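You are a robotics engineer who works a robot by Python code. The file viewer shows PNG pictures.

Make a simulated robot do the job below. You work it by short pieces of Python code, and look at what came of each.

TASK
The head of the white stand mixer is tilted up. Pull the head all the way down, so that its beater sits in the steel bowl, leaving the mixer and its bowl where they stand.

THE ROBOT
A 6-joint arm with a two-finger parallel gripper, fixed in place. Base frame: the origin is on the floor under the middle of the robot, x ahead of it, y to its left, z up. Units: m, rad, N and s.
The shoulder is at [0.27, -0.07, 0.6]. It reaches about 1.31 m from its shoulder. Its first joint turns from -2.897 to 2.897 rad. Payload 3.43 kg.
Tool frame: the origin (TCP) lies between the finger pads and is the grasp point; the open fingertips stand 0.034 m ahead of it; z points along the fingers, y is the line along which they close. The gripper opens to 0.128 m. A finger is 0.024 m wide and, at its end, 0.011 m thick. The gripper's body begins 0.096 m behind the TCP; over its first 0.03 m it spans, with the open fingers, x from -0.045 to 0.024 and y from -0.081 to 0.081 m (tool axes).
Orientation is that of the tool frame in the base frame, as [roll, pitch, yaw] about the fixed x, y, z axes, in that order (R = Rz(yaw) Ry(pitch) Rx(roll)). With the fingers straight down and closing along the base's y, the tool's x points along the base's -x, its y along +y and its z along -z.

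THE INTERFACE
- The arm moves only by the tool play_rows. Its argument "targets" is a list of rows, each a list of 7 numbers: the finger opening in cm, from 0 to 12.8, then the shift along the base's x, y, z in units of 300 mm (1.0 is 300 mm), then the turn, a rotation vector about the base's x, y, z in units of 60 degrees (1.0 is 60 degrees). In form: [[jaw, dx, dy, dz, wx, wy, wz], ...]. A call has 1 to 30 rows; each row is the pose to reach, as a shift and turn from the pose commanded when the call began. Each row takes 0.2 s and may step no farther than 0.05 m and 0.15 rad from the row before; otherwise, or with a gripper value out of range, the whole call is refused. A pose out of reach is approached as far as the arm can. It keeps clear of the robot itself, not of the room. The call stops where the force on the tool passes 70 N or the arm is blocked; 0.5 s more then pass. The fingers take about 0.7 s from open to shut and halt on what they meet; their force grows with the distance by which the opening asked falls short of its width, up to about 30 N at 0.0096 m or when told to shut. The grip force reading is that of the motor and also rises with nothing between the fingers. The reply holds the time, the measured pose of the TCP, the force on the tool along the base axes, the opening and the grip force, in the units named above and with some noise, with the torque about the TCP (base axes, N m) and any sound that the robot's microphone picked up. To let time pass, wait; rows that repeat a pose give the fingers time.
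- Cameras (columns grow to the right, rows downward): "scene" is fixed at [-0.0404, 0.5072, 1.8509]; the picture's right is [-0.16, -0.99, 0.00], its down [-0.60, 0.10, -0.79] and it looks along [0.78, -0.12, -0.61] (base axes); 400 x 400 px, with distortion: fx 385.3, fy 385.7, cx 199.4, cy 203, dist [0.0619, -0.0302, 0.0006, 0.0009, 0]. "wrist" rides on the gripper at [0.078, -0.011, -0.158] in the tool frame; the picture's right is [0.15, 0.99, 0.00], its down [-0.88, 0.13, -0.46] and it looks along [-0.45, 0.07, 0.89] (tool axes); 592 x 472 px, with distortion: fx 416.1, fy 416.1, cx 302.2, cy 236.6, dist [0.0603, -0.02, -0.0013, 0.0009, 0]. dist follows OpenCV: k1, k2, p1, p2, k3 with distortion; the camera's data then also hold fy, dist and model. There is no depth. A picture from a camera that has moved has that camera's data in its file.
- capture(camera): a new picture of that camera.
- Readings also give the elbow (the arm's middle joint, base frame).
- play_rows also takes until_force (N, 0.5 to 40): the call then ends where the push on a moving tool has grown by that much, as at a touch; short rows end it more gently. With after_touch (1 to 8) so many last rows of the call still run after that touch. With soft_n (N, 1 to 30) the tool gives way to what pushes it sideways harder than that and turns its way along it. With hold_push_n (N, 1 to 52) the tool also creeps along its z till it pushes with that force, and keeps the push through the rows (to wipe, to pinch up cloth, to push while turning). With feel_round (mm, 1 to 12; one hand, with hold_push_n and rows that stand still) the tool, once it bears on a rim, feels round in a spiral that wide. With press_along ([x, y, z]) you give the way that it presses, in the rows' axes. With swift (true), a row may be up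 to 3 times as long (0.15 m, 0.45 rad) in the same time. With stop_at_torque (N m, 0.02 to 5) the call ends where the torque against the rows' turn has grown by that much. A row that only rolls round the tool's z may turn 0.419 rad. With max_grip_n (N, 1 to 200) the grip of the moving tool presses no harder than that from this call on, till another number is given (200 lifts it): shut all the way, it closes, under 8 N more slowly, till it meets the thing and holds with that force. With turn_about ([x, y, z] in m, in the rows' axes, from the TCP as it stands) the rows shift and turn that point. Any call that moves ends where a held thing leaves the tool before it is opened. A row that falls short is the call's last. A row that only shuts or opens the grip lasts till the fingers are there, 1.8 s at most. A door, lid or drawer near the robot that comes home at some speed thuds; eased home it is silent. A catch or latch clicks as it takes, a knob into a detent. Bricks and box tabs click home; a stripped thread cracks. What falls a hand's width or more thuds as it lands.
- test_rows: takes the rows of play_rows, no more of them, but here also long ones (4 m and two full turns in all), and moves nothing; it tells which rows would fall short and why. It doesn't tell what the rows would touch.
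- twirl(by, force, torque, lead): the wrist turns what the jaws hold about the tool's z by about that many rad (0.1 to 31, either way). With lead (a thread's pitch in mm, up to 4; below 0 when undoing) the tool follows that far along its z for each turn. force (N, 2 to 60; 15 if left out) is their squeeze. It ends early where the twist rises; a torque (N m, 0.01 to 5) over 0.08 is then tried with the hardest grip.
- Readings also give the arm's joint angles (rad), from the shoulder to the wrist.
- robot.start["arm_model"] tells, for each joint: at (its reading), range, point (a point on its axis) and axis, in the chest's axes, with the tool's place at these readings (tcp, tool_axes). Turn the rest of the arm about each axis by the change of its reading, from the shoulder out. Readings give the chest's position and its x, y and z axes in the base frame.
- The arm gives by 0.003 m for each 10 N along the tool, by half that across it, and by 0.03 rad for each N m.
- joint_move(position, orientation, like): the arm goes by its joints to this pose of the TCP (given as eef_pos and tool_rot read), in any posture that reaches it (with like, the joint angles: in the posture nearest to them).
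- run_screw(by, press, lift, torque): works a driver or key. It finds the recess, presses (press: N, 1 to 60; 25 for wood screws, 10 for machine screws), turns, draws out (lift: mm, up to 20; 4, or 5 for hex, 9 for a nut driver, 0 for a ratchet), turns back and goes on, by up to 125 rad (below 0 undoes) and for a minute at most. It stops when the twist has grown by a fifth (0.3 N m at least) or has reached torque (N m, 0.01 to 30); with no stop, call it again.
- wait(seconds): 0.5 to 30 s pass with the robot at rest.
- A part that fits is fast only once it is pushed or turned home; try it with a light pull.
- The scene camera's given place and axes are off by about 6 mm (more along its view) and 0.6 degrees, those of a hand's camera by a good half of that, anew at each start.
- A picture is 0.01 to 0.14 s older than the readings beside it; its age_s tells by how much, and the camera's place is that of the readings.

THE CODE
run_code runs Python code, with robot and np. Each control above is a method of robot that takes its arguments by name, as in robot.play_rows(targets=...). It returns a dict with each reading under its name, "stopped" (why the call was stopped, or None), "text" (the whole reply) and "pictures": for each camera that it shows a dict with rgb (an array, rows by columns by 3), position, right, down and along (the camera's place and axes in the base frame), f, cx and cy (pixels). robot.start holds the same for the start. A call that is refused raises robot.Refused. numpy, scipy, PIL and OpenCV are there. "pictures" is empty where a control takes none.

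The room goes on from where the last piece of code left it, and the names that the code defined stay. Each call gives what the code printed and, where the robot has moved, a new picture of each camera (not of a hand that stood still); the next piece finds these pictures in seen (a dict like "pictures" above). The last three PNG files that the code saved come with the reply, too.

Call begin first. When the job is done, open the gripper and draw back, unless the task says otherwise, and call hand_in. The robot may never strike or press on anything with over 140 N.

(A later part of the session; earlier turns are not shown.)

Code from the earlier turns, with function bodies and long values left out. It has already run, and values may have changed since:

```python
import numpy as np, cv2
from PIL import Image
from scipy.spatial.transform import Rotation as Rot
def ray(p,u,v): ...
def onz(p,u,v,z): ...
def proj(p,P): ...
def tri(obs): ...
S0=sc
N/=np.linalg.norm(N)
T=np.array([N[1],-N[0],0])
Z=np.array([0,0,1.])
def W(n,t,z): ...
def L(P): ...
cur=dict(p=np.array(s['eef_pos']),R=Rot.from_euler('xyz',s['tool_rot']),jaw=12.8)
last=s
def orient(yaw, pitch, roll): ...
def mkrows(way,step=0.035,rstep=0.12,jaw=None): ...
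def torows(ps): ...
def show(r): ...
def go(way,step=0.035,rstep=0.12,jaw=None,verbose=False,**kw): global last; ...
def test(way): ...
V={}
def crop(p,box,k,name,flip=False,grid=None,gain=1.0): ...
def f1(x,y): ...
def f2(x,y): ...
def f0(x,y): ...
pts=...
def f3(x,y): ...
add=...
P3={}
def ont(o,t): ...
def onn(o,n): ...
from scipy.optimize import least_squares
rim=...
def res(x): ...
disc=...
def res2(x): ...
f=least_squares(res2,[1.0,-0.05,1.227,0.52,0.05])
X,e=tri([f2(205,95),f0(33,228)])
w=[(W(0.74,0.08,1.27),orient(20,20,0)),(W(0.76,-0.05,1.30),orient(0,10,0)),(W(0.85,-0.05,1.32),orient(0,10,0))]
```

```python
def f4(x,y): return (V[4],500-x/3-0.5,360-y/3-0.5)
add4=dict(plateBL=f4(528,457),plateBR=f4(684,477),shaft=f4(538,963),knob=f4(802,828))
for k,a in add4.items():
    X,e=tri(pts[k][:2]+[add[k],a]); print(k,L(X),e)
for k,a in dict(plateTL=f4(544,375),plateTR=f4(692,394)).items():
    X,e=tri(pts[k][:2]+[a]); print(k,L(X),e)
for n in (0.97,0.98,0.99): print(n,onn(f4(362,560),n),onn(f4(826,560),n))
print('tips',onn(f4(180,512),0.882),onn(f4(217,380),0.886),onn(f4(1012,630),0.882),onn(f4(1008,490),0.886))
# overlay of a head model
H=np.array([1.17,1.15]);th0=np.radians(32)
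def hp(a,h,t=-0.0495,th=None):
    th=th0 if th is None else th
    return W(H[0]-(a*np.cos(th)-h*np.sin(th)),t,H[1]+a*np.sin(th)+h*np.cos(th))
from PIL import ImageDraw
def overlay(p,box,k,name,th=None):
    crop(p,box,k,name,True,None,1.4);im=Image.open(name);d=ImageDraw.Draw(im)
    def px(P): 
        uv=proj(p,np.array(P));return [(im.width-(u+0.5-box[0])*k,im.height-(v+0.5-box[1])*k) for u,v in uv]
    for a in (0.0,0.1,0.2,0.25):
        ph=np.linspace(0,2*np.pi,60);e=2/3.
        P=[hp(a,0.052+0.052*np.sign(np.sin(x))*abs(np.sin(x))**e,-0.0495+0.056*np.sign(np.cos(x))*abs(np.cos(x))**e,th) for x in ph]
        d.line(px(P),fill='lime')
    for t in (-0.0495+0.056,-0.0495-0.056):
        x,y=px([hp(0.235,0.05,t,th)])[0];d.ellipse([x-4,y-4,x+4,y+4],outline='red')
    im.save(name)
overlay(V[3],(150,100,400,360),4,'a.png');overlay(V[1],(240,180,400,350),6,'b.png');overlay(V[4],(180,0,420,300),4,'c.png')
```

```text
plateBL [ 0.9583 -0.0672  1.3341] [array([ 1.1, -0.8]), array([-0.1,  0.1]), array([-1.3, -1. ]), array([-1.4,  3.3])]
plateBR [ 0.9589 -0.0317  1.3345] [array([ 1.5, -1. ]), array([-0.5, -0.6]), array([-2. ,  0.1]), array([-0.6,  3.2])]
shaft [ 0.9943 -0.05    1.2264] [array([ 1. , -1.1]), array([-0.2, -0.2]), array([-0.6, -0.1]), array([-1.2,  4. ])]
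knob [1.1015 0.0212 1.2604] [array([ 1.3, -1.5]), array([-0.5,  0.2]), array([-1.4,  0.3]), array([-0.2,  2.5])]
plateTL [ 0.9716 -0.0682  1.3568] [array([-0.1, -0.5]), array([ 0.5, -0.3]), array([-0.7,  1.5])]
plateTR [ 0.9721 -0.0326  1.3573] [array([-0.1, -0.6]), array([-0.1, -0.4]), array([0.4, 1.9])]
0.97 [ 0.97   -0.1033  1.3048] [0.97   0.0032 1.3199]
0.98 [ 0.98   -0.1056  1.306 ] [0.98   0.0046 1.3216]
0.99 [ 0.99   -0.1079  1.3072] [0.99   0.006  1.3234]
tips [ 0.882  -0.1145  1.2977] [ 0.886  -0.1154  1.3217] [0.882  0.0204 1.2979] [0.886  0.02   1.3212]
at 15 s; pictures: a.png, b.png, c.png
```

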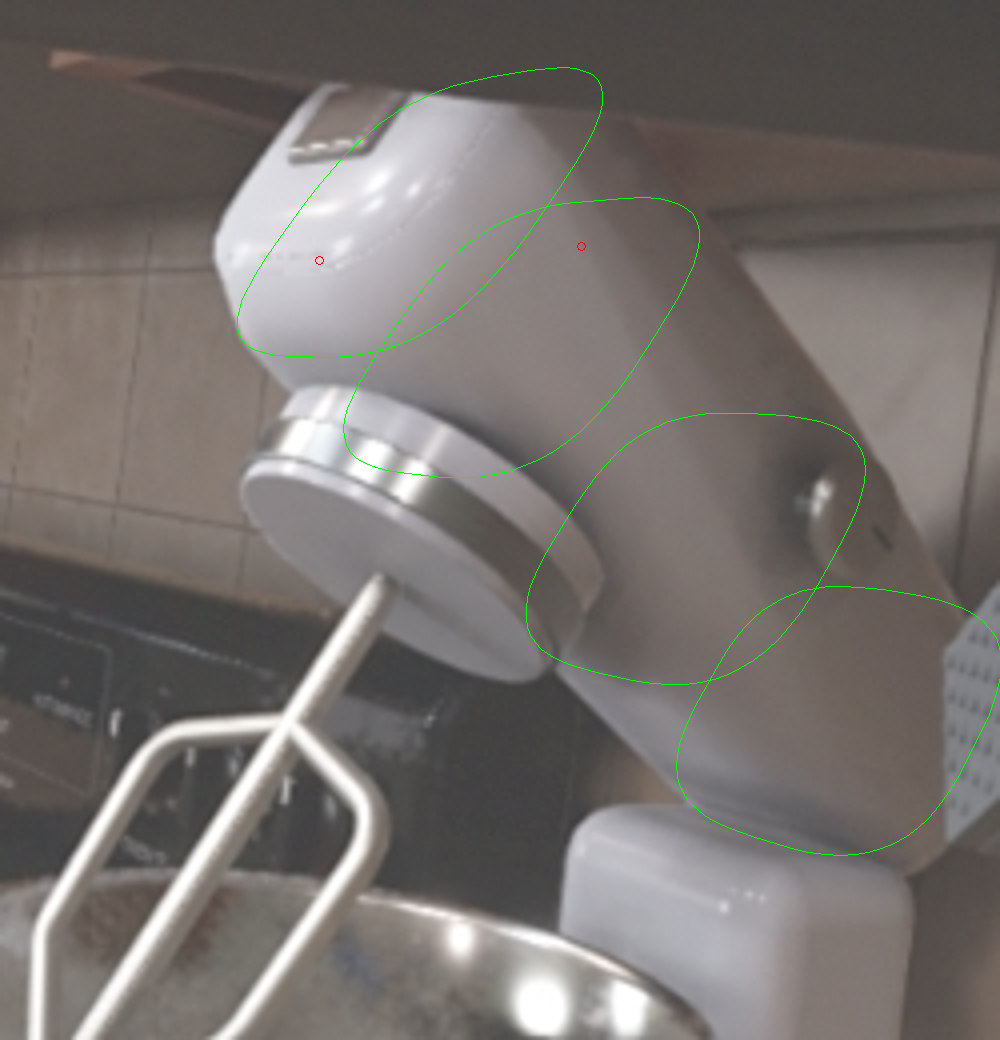

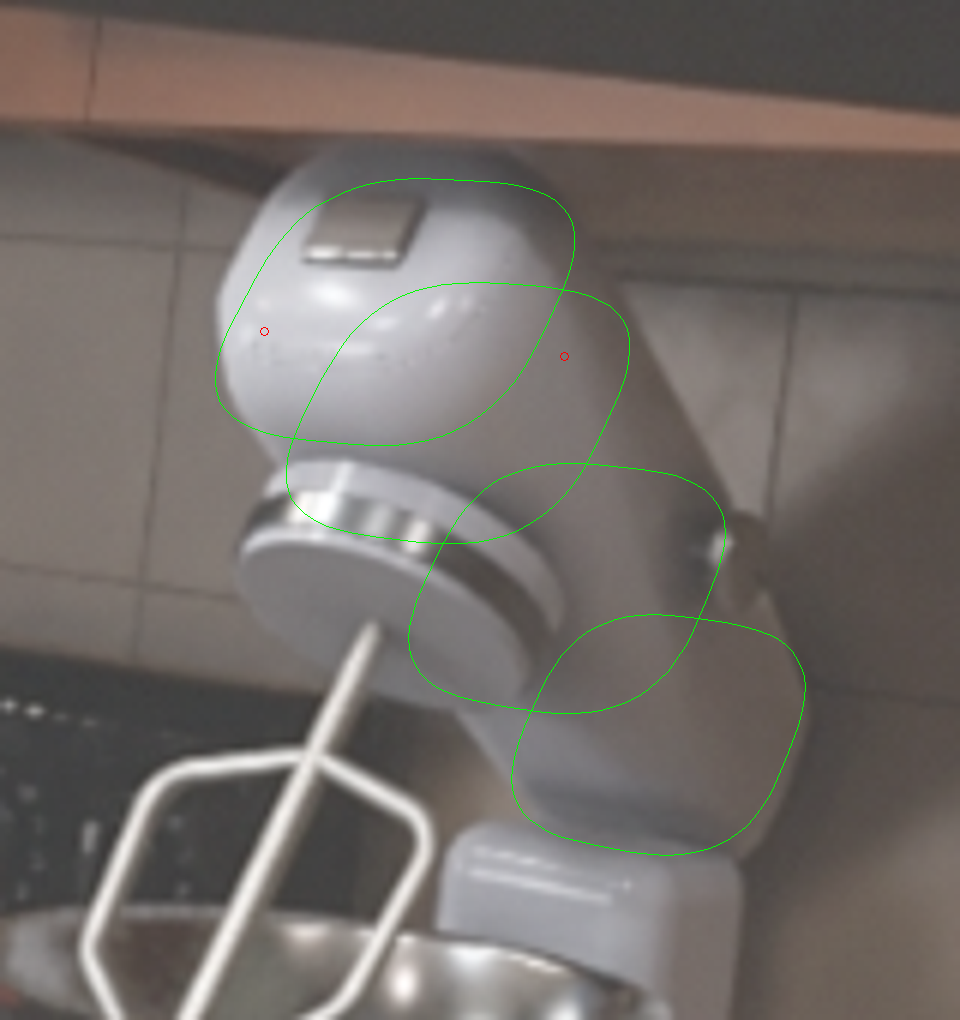

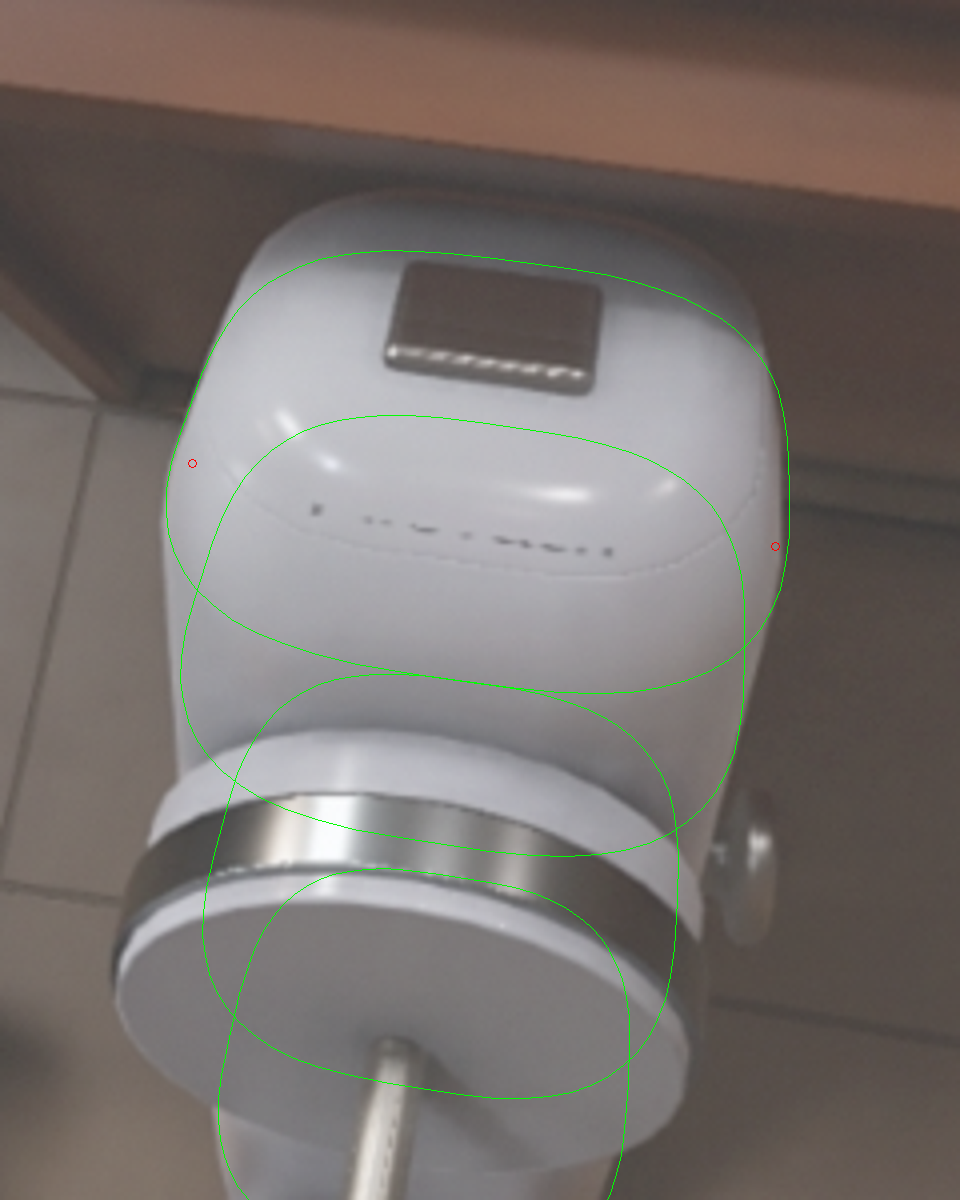

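```python
print('door',tri([f4(175,68),f2(205,92),f0(33,228)])[0]@np.array([N,T,Z]).T, L(onz(*f4(175,68),1.401)), L(onz(*f4(195,103),1.401)), L(onz(*f4(215,240),1.372)))
G=hp(0.238,0.054,-0.0515);print(L(G))
Rg=orient(0,12,0)
r=go([(W(0.89,-0.0515,1.318),Rg)])
r=go([(W(0.955,-0.0515,1.318),Rg)],step=0.01,until_force=6)
```

```text
door [ 0.932  -0.1586  1.4033] [ 0.9247 -0.1558  1.401 ] [ 0.9403 -0.1565  1.401 ] [ 0.9517 -0.1486  1.372 ]
[ 0.9968 -0.0515  1.3219]
L [ 0.8906 -0.0503  1.318 ] F [-0.7031  0.5707  0.    ] tq [0.02, -0.01, -0.02] open 0.1281 gf 0.0 stop None
  q [-1.307, 0.168, 0.0, 1.035, -0.782, 0.778, 0.742] elbowL [0.264  0.1695 1.1568]
L [ 0.9551 -0.052   1.3195] F [-0.003  -0.4243  0.3   ] tq [0.0, -0.01, -0.03] open 0.1281 gf 0.1 stop None
  q [-1.257, 0.293, 0.0, 0.859, -0.693, 0.785, 0.646] elbowL [0.3273 0.1417 1.1343]
at 19 s; pictures: scene, wrist
```

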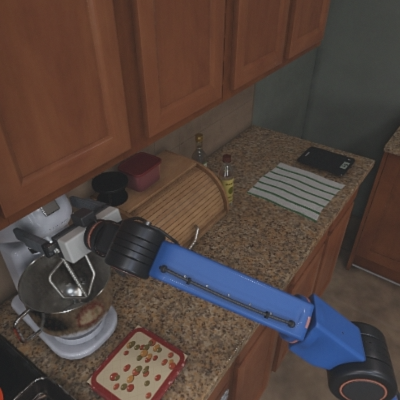

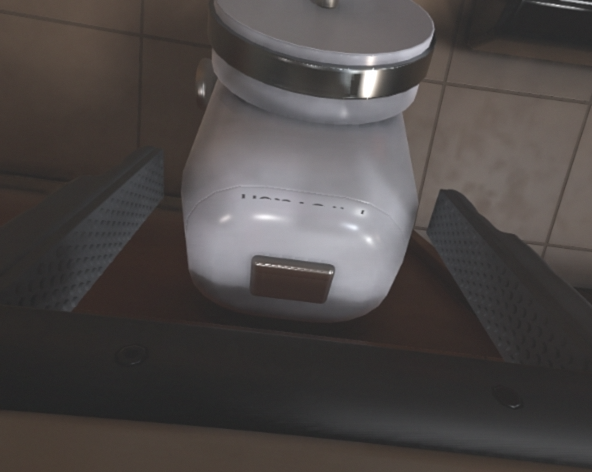

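```python
V[5]=seen['wrist']
r=go([(W(0.997,-0.0515,1.318),Rg)],step=0.007,until_force=6)
sc=robot.capture(camera='scene')['pictures']['scene']
crop(sc,(0,170,180,330),6,'a.png',False,None,1.3)
```

```text
L [ 0.9971 -0.053   1.3189] F [ 0.0682 -0.354  -0.4   ] tq [0.01, 0.0, -0.01] open 0.1281 gf 0.1 stop None
  q [-1.229, 0.391, 0.0, 0.709, -0.63, 0.812, 0.572] elbowL [0.3753 0.1254 1.1104]
at 21 s; pictures: scene, wrist, a.png
```

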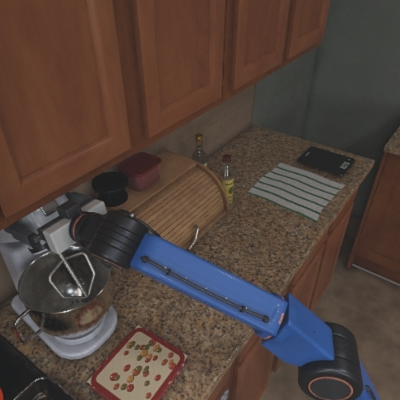

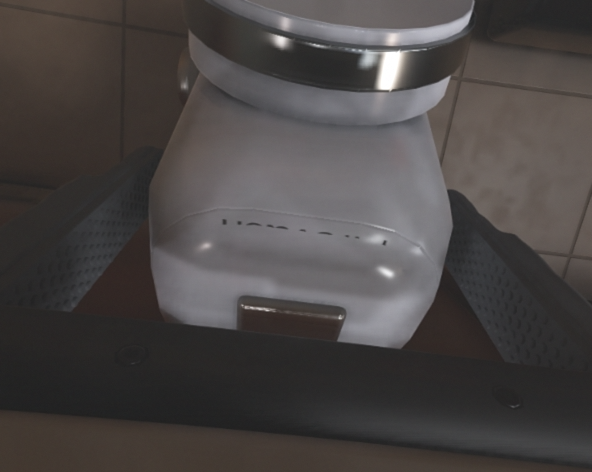

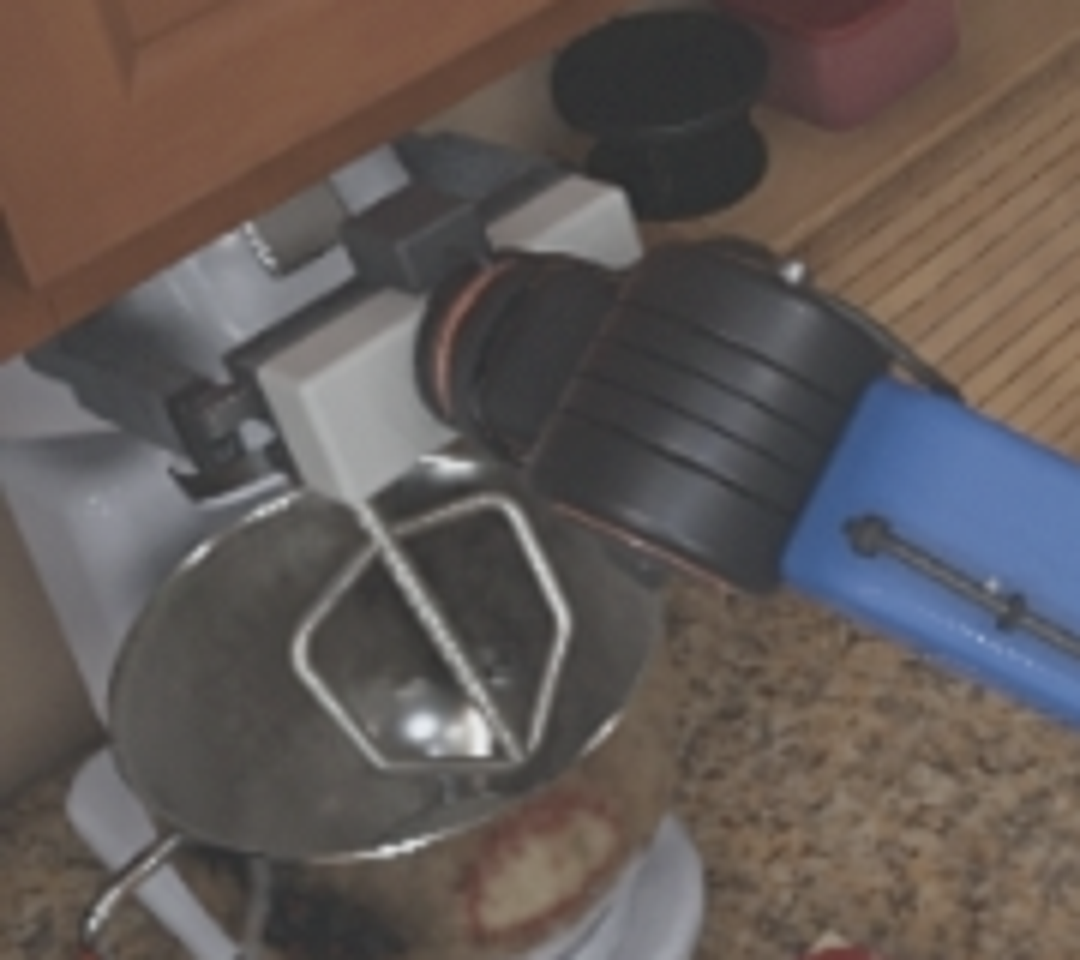

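```python
def hold(jaw=None,k=4,**kw):
    global last
    j=cur['jaw'] if jaw is None else jaw
    r=robot.play_rows(targets=[[j,0,0,0,0,0,0]]*k,**kw);cur['jaw']=j;last=r;show(r);return r
r=hold(12.0,4)
r=hold(9.0,6)
P0=cur['p'].copy();R0=cur['R']
def arc(deg,Hh=H,frac=1.0):
    c=W(Hh[0],P0@T,Hh[1]); q=Rot.from_rotvec(T*np.radians(deg))
    return c+q.apply(P0-c),Rot.from_rotvec(T*np.radians(deg*frac))*R0
for a in (0,10,20,32): print(a,L(arc(a)[0]),L(arc(a)[1].apply([0,0,1])))
test([arc(a) for a in range(4,37,4)])
```

```text
L [ 0.9971 -0.053   1.3187] F [-0.2778  0.7091  0.5   ] tq [0.0, -0.03, 0.03] open 0.12 gf 0.0 stop None
  q [-1.229, 0.389, 0.0, 0.714, -0.639, 0.806, 0.572] elbowL [0.3757 0.1275 1.112 ]
L [ 0.997  -0.0527  1.3187] F [ 1.0641  0.4875 -0.1   ] tq [-0.46, 0.12, 1.74] open 0.1048 gf 30.5 stop None
  q [-1.225, 0.386, 0.0, 0.716, -0.613, 0.799, 0.55] elbowL [0.3741 0.1294 1.1115]
0 [ 0.997  -0.0515  1.318 ] [ 0.9781 -0.     -0.2079]
10 [ 0.9705 -0.0515  1.2854] [ 0.9994  0.     -0.0349]
20 [ 0.95   -0.0515  1.2487] [0.9903 0.     0.1392]
32 [ 0.9343 -0.0515  1.2008] [0.9397 0.     0.342 ]
every row is in reach
at 24 s; pictures: scene, wrist
```

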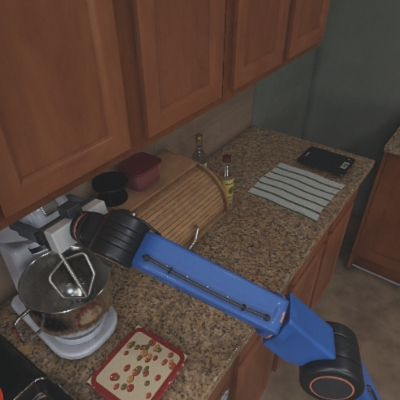

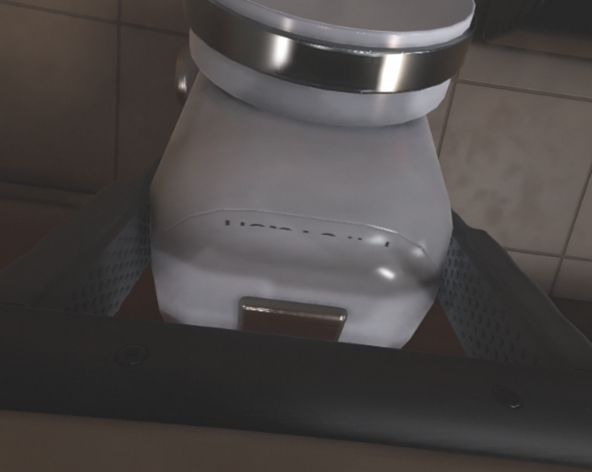

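```python
def dev(r):
    Rm=Rot.from_euler('xyz',r['tool_rot']); print('  dev rot(L,deg)',np.degrees(L((Rm*cur['R'].inv()).as_rotvec())),'dev pos',L(np.array(r['eef_pos'])-cur['p']),'tqL',L(r['ft_torque']))
dev(r)
r=hold(None,3);dev(r)
r=go([(cur['p'],Rot.from_rotvec([0,0,0.015])*cur['R'])]);dev(r)
r=hold(None,3);dev(r)
```

```text
dev rot(L,deg) [-0.1052 -0.1912  0.7371] dev pos [-0.     -0.0012  0.0007] tqL [-0.2433 -0.4084  1.74  ]
L [ 0.9971 -0.0526  1.3188] F [-0.3993  3.5384  0.1   ] tq [-0.15, -0.09, -0.69] open 0.1048 gf 29.5 stop None
  q [-1.223, 0.386, 0.0, 0.716, -0.607, 0.798, 0.543] elbowL [0.3785 0.1284 1.1142]
  dev rot(L,deg) [-0.3091 -0.1291  0.7586] dev pos [ 0.0001 -0.0011  0.0008] tqL [-0.17   -0.0412 -0.69  ]
L [ 0.9969 -0.0525  1.3187] F [-0.6961  1.5606 -0.8   ] tq [-0.06, 0.0, 0.53] open 0.1045 gf 29.8 stop None
  q [-1.222, 0.382, 0.0, 0.728, -0.611, 0.785, 0.546] elbowL [0.3746 0.1282 1.1142]
  dev rot(L,deg) [-0.2494  0.2154  0.1225] dev pos [-0.0001 -0.001   0.0007] tqL [-0.0427 -0.0421  0.53  ]
L [ 0.9973 -0.0525  1.3188] F [1.4914 0.9087 1.    ] tq [-0.16, -0.16, 0.63] open 0.1046 gf 30.4 stop None
  q [-1.222, 0.38, 0.0, 0.728, -0.613, 0.782, 0.548] elbowL [0.3734 0.1276 1.1145]
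  dev rot(L,deg) [-0.2443  0.3306  0.4087] dev pos [ 0.0003 -0.001   0.0008] tqL [-0.2263  0.0016  0.63  ]
at 26 s; pictures: scene, wrist
```

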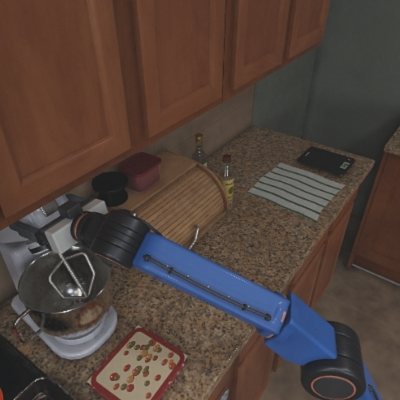

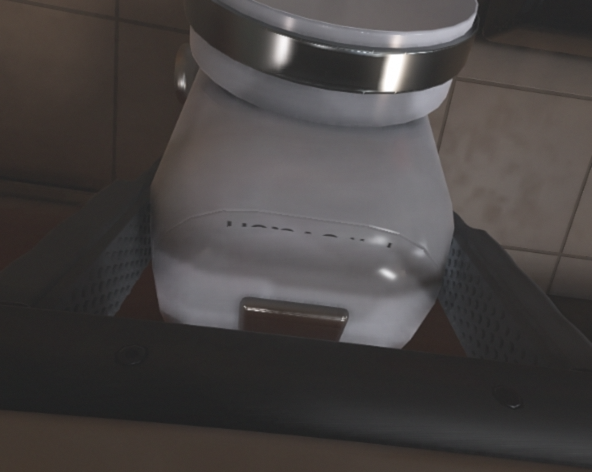

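```python
R0=cur['R'];V[6]=seen['wrist']
def step_to(a0,a1,Hh=H,da=0.5,**kw):
    k=max(1,int(round(abs(a1-a0)/da)))
    r=go([arc(a0+(a1-a0)*i/k,Hh) for i in range(1,k+1)]+[arc(a1,Hh)]*3,**kw)
    F=L(r['force']);p=L(r['eef_pos']);rad=np.array([p[0]-Hh[0],p[2]-Hh[1]]);rad/=np.linalg.norm(rad);tan=np.array([-rad[1],rad[0]])
    print('  a',a1,'F radial',round(F[[0,2]]@rad,1),'F tang(down+)',round(F[[0,2]]@tan,1));dev(r)
    if 'sound' in r['text'] or 'click' in r['text']: print(r['text'])
    return r
ang=0
for a in (1.5,3,5):
    r=step_to(ang,a);ang=a
    if np.linalg.norm(r['force'])>25 or r['stopped']:break
print(r['text'])
```

```text
L [ 0.9941 -0.0524  1.3163] F [3.6187 1.7422 6.7   ] tq [0.15, -0.23, -0.58] open 0.1046 gf 30.0 stop None
  q [-1.225, 0.356, 0.0, 0.787, -0.654, 0.737, 0.59] elbowL [0.3628 0.1348 1.1222]
  a 1.5 F radial 2.0 F tang(down+) -7.4
  dev rot(L,deg) [-0.3724  0.1553  0.2473] dev pos [ 0.0015 -0.0009  0.0029] tqL [-0.0547  0.2691 -0.58  ]
L [ 0.9879 -0.0525  1.3104] F [-0.6189  2.4793  5.8   ] tq [-0.24, -0.49, -0.61] open 0.1047 gf 29.8 stop None
  q [-1.229, 0.325, 0.0, 0.864, -0.712, 0.681, 0.653] elbowL [0.3455 0.1401 1.1288]
  a 3 F radial 4.3 F tang(down+) -3.9
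  dev rot(L,deg) [-0.3427  0.2033  0.3571] dev pos [-0.0005 -0.001   0.0017] tqL [-0.5149  0.1804 -0.61  ]
L [ 0.9808 -0.0521  1.304 ] F [-4.7962  1.731   0.6   ] tq [-0.16, -0.16, 0.5] open 0.105 gf 30.3 stop None
  q [-1.234, 0.291, 0.0, 0.948, -0.805, 0.623, 0.749] elbowL [0.328  0.1501 1.1325]
  a 5 F radial 4.1 F tang(down+) 2.6
  dev rot(L,deg) [-0.3576  0.1566  0.2405] dev pos [-0.0022 -0.0006  0.0017] tqL [-0.2263  0.0016  0.5   ]
clock: 30.8
eef_pos: [0.6618, 0.7257, 1.304]
tool_rot: [-3.078, 1.451, -2.281]
force: [-2.2, -4.6, 0.6]
mean force: [-2.06, -2.64, 2.87]
ft_torque: [-0.16, -0.16, 0.5]
opening: 0.105
grasp_force: 30.3
joint angles: [-1.234, 0.291, 0.0, 0.948, -0.805, 0.623, 0.749]
elbow: [0.3389, 0.1234, 1.1325]
joints allow a turn about the tool's z of: [2.269, -3.665]
chest position: [0.2708, -0.0008, 0.5987]
chest axes: [[1.0, 0.0, -0.0012], [0.0, 1.0, -0.0007], [0.0012, 0.0007, 1.0]]
at 31 s; pictures: scene, wrist
```

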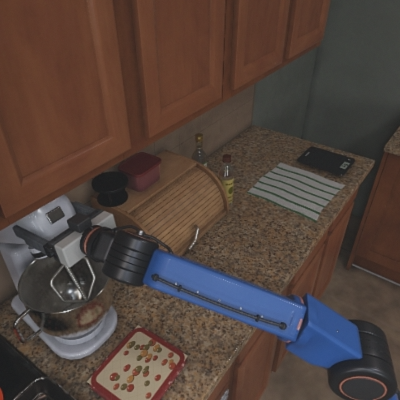

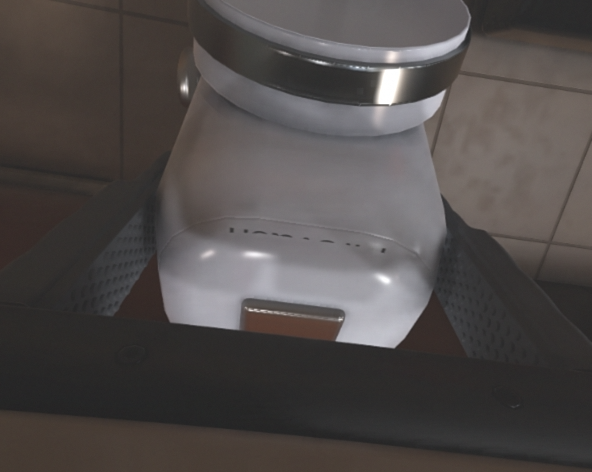

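```python
V[7]=seen['wrist']
crop(V[6],(200,200,400,350),5,'a.png',False,10,1.3);crop(V[7],(200,200,400,350),5,'b.png',False,10,1.3)
crop(seen['scene'],(0,180,130,370),6,'c.png',False,10,1.2)
pl=np.array([W(*P3['plateBL']),W(*P3['plateBR'])])
def rotH(P,deg,Hh=H):
    c=W(Hh[0],0,Hh[1]);return c+Rot.from_rotvec(T*np.radians(deg)).apply(P-c)
print(proj(V[6],pl),proj(S0,pl))
for a in (3,4,5,6,7): print(a,proj(V[7],rotH(pl,a)).ravel(),proj(S0,rotH(pl,a)).ravel())
```

```text
[[340.7779 309.8915]
 [239.4577 297.952 ]] [[ 49.4635 214.8526]
 [ 62.9501 206.3151]]
3 [337.3597 318.0299 242.5826 306.8238] [ 53.541  220.6991  66.8713 212.011 ]
4 [340.2728 313.1145 242.8974 301.573 ] [ 54.8643 222.6539  68.1422 213.9172]
5 [343.3529 307.6941 243.2642 295.7951] [ 56.1686 224.61    69.3939 215.8254]
6 [346.6108 301.7327 243.6866 289.452 ] [ 57.4534 226.5662  70.6259 217.7348]
7 [350.0581 295.1909 244.1689 282.5022] [ 58.7179 228.5217  71.8376 219.6443]
at 31 s; pictures: a.png, b.png, c.png
```

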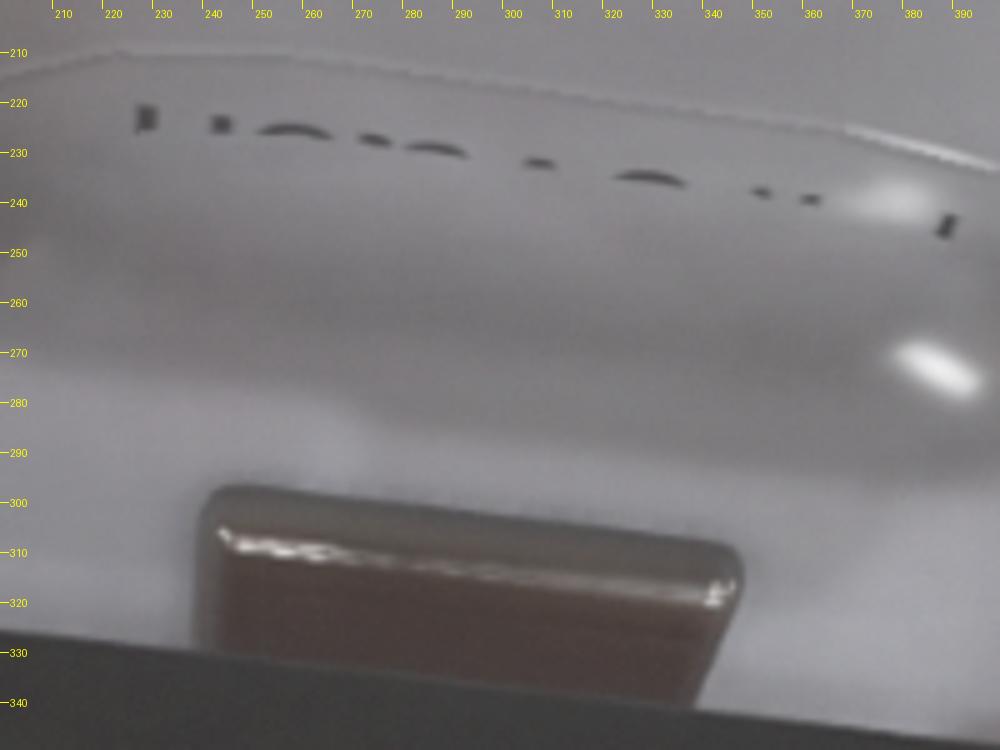

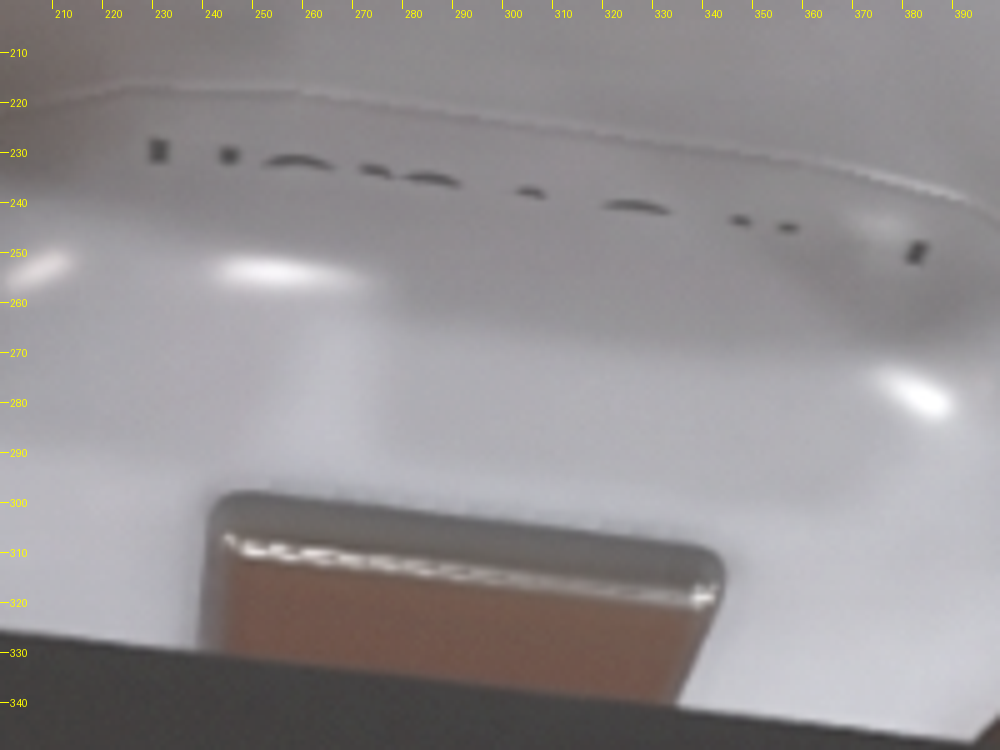

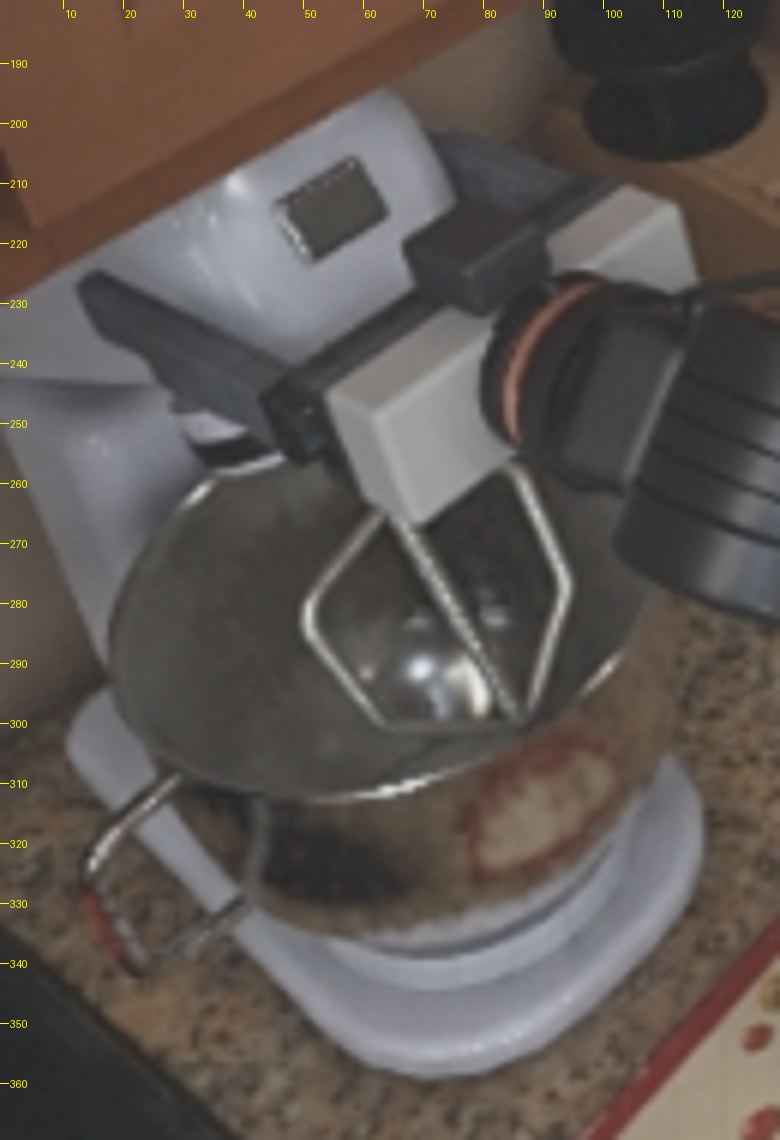

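```python
P0=cur['p'].copy();R0=cur['R'];H2=np.array([1.17,1.17])
ang=0
for a in (4,8):
    r=step_to(ang,a,H2,da=1.0);ang=a
    if np.linalg.norm(r['force'])>25 or r['stopped']:break
print(r['text'])
sc=robot.capture(camera='scene')['pictures']['scene']
crop(sc,(0,180,130,370),6,'c.png',False,10,1.2)
```

```text
L [ 0.9712 -0.0524  1.2876] F [-9.1229 -0.1476  0.5   ] tq [-0.3, 0.01, -0.48] open 0.1047 gf 29.9 stop None
  q [-1.241, 0.243, 0.0, 1.086, -1.002, 0.532, 0.951] elbowL [0.3072 0.1598 1.1409]
  a 4 F radial 8.1 F tang(down+) 4.2
  dev rot(L,deg) [-0.3391 -0.503   0.4045] dev pos [-0.003  -0.0009 -0.0013] tqL [-0.2066 -0.2177 -0.48  ]
L [ 0.9639 -0.0533  1.2748] F [-11.0216   1.3508  -0.6   ] tq [-0.36, -0.01, 0.27] open 0.1047 gf 29.8 stop None
  q [-1.248, 0.209, 0.0, 1.196, -1.253, 0.475, 1.206] elbowL [0.289  0.1649 1.1493]
  a 8 F radial 9.6 F tang(down+) 5.5
  dev rot(L,deg) [-0.2173 -0.6868  0.2852] dev pos [-0.0025 -0.0018 -0.0002] tqL [-0.2634 -0.2456  0.27  ]
clock: 33.8
eef_pos: [0.649, 0.7147, 1.2748]
tool_rot: [-0.913, 1.562, -0.115]
force: [-6.9, -8.7, -0.6]
mean force: [-7.58, -9.01, 0.18]
ft_torque: [-0.36, -0.01, 0.27]
opening: 0.1047
grasp_force: 29.8
joint angles: [-1.248, 0.209, 0.0, 1.196, -1.253, 0.475, 1.206]
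elbow: [0.3216, 0.0855, 1.1493]
joints allow a turn about the tool's z of: [1.745, -4.189]
chest position: [0.2707, -0.001, 0.5987]
chest axes: [[1.0, 0.0, -0.001], [0.0, 1.0, -0.0004], [0.001, 0.0004, 1.0]]
at 34 s; pictures: scene, wrist, c.png
```

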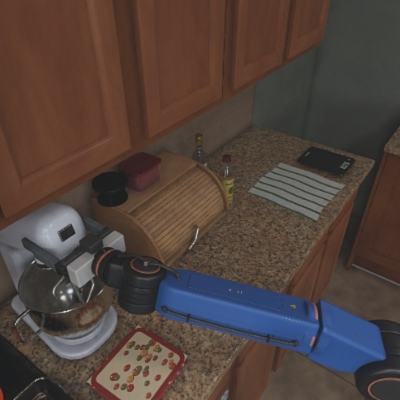

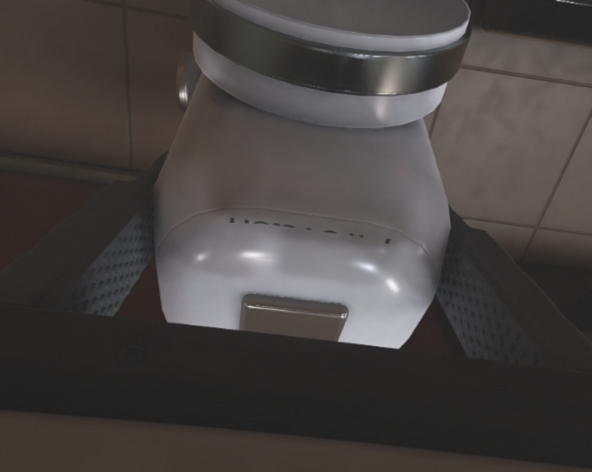

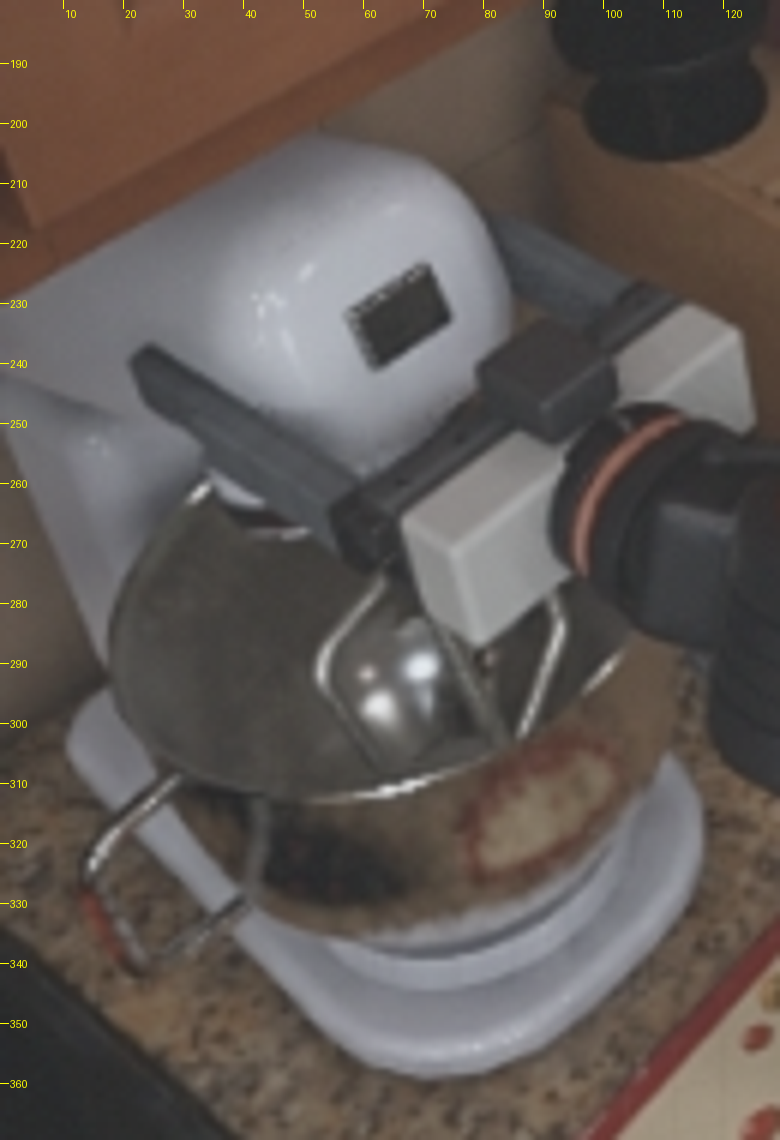

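```python
for uv in [(46.7,215.7),(51.7,223.3),(62,240.8)]:
    p=ont((S0,*uv),-0.0705);v=p[[0,2]]-H;print(p,np.linalg.norm(v),np.degrees(np.arctan2(v[1],-v[0])))
r=go([(cur['p']+W(-0.003,-0.0005,0.0005),cur['R'])]*3)
P0=cur['p'].copy();R0=cur['R']
ang=0
for a in (4,8,11):
    r=step_to(ang,a,H,da=1.0);ang=a
    if np.linalg.norm(r['force'])>22 or r['stopped']:break
print(r['text'])
sc=robot.capture(camera='scene')['pictures']['scene']
crop(sc,(0,180,160,370),6,'c.png',False,10,1.2)
```

```text
[ 0.9622 -0.0705  1.3328] 0.2767691451083597 41.338661146872624
[ 0.9513 -0.0705  1.3173] 0.2754078180171885 37.41714470688294
[ 0.9304 -0.0705  1.2784] 0.27181417904232746 28.197095170844435
L [ 0.9623 -0.0531  1.2736] F [-7.0589  1.747  -0.1   ] tq [-0.31, -0.01, -0.51] open 0.1047 gf 30.2 stop None
  q [-1.248, 0.208, 0.0, 1.197, -1.251, 0.478, 1.206] elbowL [0.2879 0.1672 1.1523]
L [ 0.9535 -0.0518  1.2578] F [-6.416   2.6617 -3.2   ] tq [-0.28, 0.22, -0.49] open 0.1046 gf 30.1 stop None
  q [-1.257, 0.182, 0.0, 1.304, -1.559, 0.463, 1.515] elbowL [0.275  0.173  1.1544]
  a 4 F radial 4.3 F tang(down+) 5.7
  dev rot(L,deg) [-0.1641 -0.8446 -0.0579] dev pos [-0.0017  0.0002 -0.003 ] tqL [-0.0449 -0.3532 -0.49  ]
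L [ 0.9475 -0.0522  1.2409] F [-6.2706  3.2264 -4.9   ] tq [-0.42, 0.2, -0.48] open 0.1046 gf 29.6 stop None
  q [-1.26, 0.164, 0.0, 1.395, -1.845, 0.485, 1.799] elbowL [0.2634 0.1756 1.1602]
  a 8 F radial 4.0 F tang(down+) 6.9
  dev rot(L,deg) [-0.1224 -1.1122 -0.2266] dev pos [-0.0005 -0.0002 -0.0046] tqL [-0.1587 -0.4373 -0.48  ]
L [ 0.9424 -0.0541  1.2236] F [-10.1831  -0.0694 -14.6   ] tq [-0.75, 0.42, -0.1] open 0.1042 gf 30.1 stop None
  q [-1.262, 0.154, 0.0, 1.459, -2.019, 0.511, 1.976] elbowL [0.2584 0.1793 1.16  ]
  a 11 F radial 5.2 F tang(down+) 17.0
  dev rot(L,deg) [-0.2748 -2.0535  0.1016] dev pos [-0.0009 -0.0021 -0.0102] tqL [-0.2392 -0.8256 -0.1   ]
clock: 38.8
eef_pos: [0.6331, 0.7002, 1.2236]
tool_rot: [-0.06, 1.397, 0.735]
force: [-7.3, -7.1, -14.6]
mean force: [-6.55, -8.36, -14.66]
ft_torque: [-0.75, 0.42, -0.1]
opening: 0.1042
grasp_force: 30.1
joint angles: [-1.262, 0.154, 0.0, 1.459, -2.019, 0.511, 1.976]
elbow: [0.3099, 0.0538, 1.16]
joints allow a turn about the tool's z of: [0.873, -5.061]
chest position: [0.2709, -0.0004, 0.5985]
chest axes: [[1.0, 0.0001, -0.0015], [-0.0001, 1.0, -0.0013], [0.0015, 0.0013, 1.0]]
heard: click
clock: 38.8
eef_pos: [0.6331, 0.7002, 1.2236]
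tool_rot: [-0.06, 1.397, 0.735]
force: [-7.3, -7.1, -14.6]
mean force: [-6.55, -8.36, -14.66]
ft_torque: [-0.75, 0.42, -0.1]
opening: 0.1042
grasp_force: 30.1
joint angles: [-1.262, 0.154, 0.0, 1.459, -2.019, 0.511, 1.976]
elbow: [0.3099, 0.0538, 1.16]
joints allow a turn about the tool's z of: [0.873, -5.061]
chest position: [0.2709, -0.0004, 0.5985]
chest axes: [[1.0, 0.0001, -0.0015], [-0.0001, 1.0, -0.0013], [0.0015, 0.0013, 1.0]]
heard: click
at 39 s; pictures: scene, wrist, c.png
```

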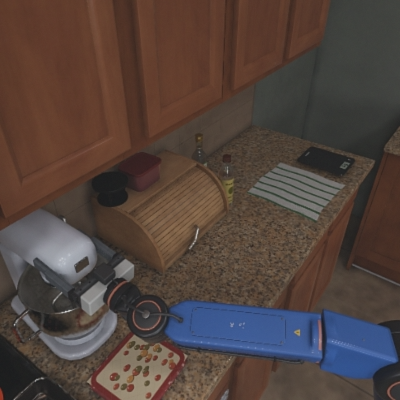

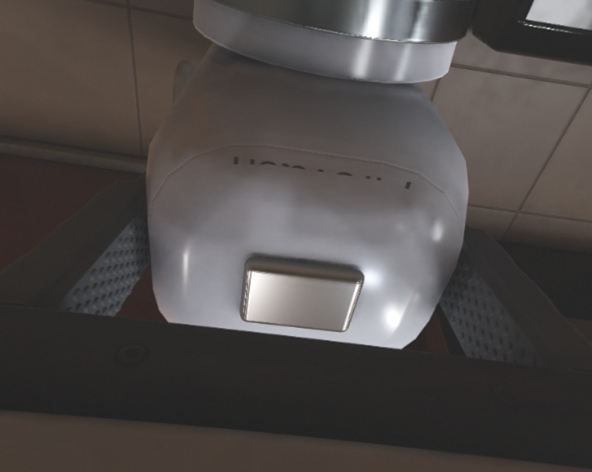

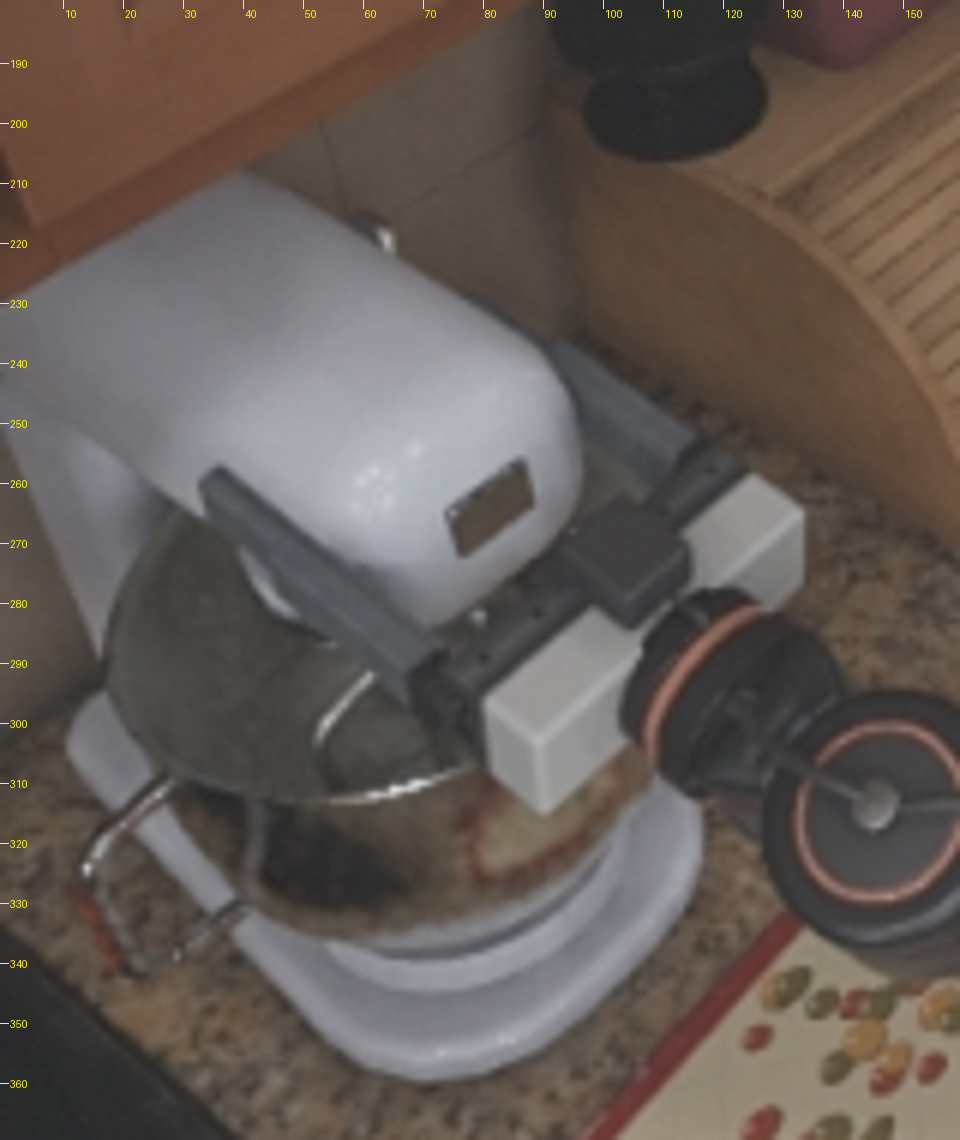

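```python
p=ont((S0,76.3,272.3),-0.0705);v=p[[0,2]]-H;print(p,np.linalg.norm(v),np.degrees(np.arctan2(v[1],-v[0])))
for i in range(8):
    r=go([(cur['p']+W(-0.0012,0,-0.004),cur['R'])]*4);dev(r)
    print([l for l in r['text'].split('\n') if 'mean' in l or 'heard' in l])
    if r['force'][2]>6 or r['stopped']:break
sc=robot.capture(camera='scene')['pictures']['scene']
crop(sc,(0,180,160,370),6,'c.png',False,10,1.2)
```

```text
[ 0.9083 -0.0705  1.194 ] 0.2654173009307745 9.543182123998262
L [ 0.9424 -0.0541  1.2233] F [-4.4722 -2.4433 -6.2   ] tq [-0.52, 0.1, -0.39] open 0.1042 gf 30.0 stop None
  q [-1.262, 0.154, 0.0, 1.466, -2.049, 0.518, 2.004] elbowL [0.2584 0.1793 1.16  ]
  dev rot(L,deg) [-0.385  -1.2557  0.0912] dev pos [ 0.0003 -0.0021 -0.0065] tqL [-0.3001 -0.4363 -0.39  ]
['mean force: [-3.55, -1.1, -5.11]']
L [ 0.9414 -0.0533  1.2238] F [ 0.0582 -1.7682 -0.9   ] tq [-0.41, -0.09, 0.46] open 0.1041 gf 30.0 stop None
  q [-1.264, 0.155, 0.0, 1.471, -2.079, 0.534, 2.03] elbowL [0.2622 0.1773 1.1581]
  dev rot(L,deg) [-0.4649 -0.572  -0.0309] dev pos [ 0.0005 -0.0013 -0.002 ] tqL [-0.3551 -0.2238  0.46  ]
['mean force: [-1.08, 0.35, -0.56]']
L [ 0.9409 -0.0534  1.2235] F [ 1.677  -2.8404  0.7   ] tq [-0.2, -0.21, 0.42] open 0.1041 gf 30.0 stop None
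  q [-1.264, 0.155, 0.0, 1.477, -2.103, 0.545, 2.054] elbowL [0.2622 0.1773 1.1581]
  dev rot(L,deg) [-0.3725 -0.1086 -0.135 ] dev pos [ 0.0012 -0.0014  0.0017] tqL [-0.2899  0.0091  0.42  ]
['mean force: [-0.75, 3.05, 0.25]']
L [ 0.9392 -0.0536  1.2243] F [ 6.5454 -4.3597  7.4   ] tq [0.02, -0.44, 0.28] open 0.1041 gf 30.4 stop None
  q [-1.265, 0.155, 0.0, 1.482, -2.129, 0.555, 2.08] elbowL [0.2613 0.1766 1.1574]
  dev rot(L,deg) [-0.2583  0.6411 -0.3508] dev pos [ 0.0008 -0.0016  0.0065] tqL [-0.2947  0.3274  0.28  ]
['mean force: [2.36, 7.27, 7.07]']
at 42 s; pictures: scene, wrist, c.png
```

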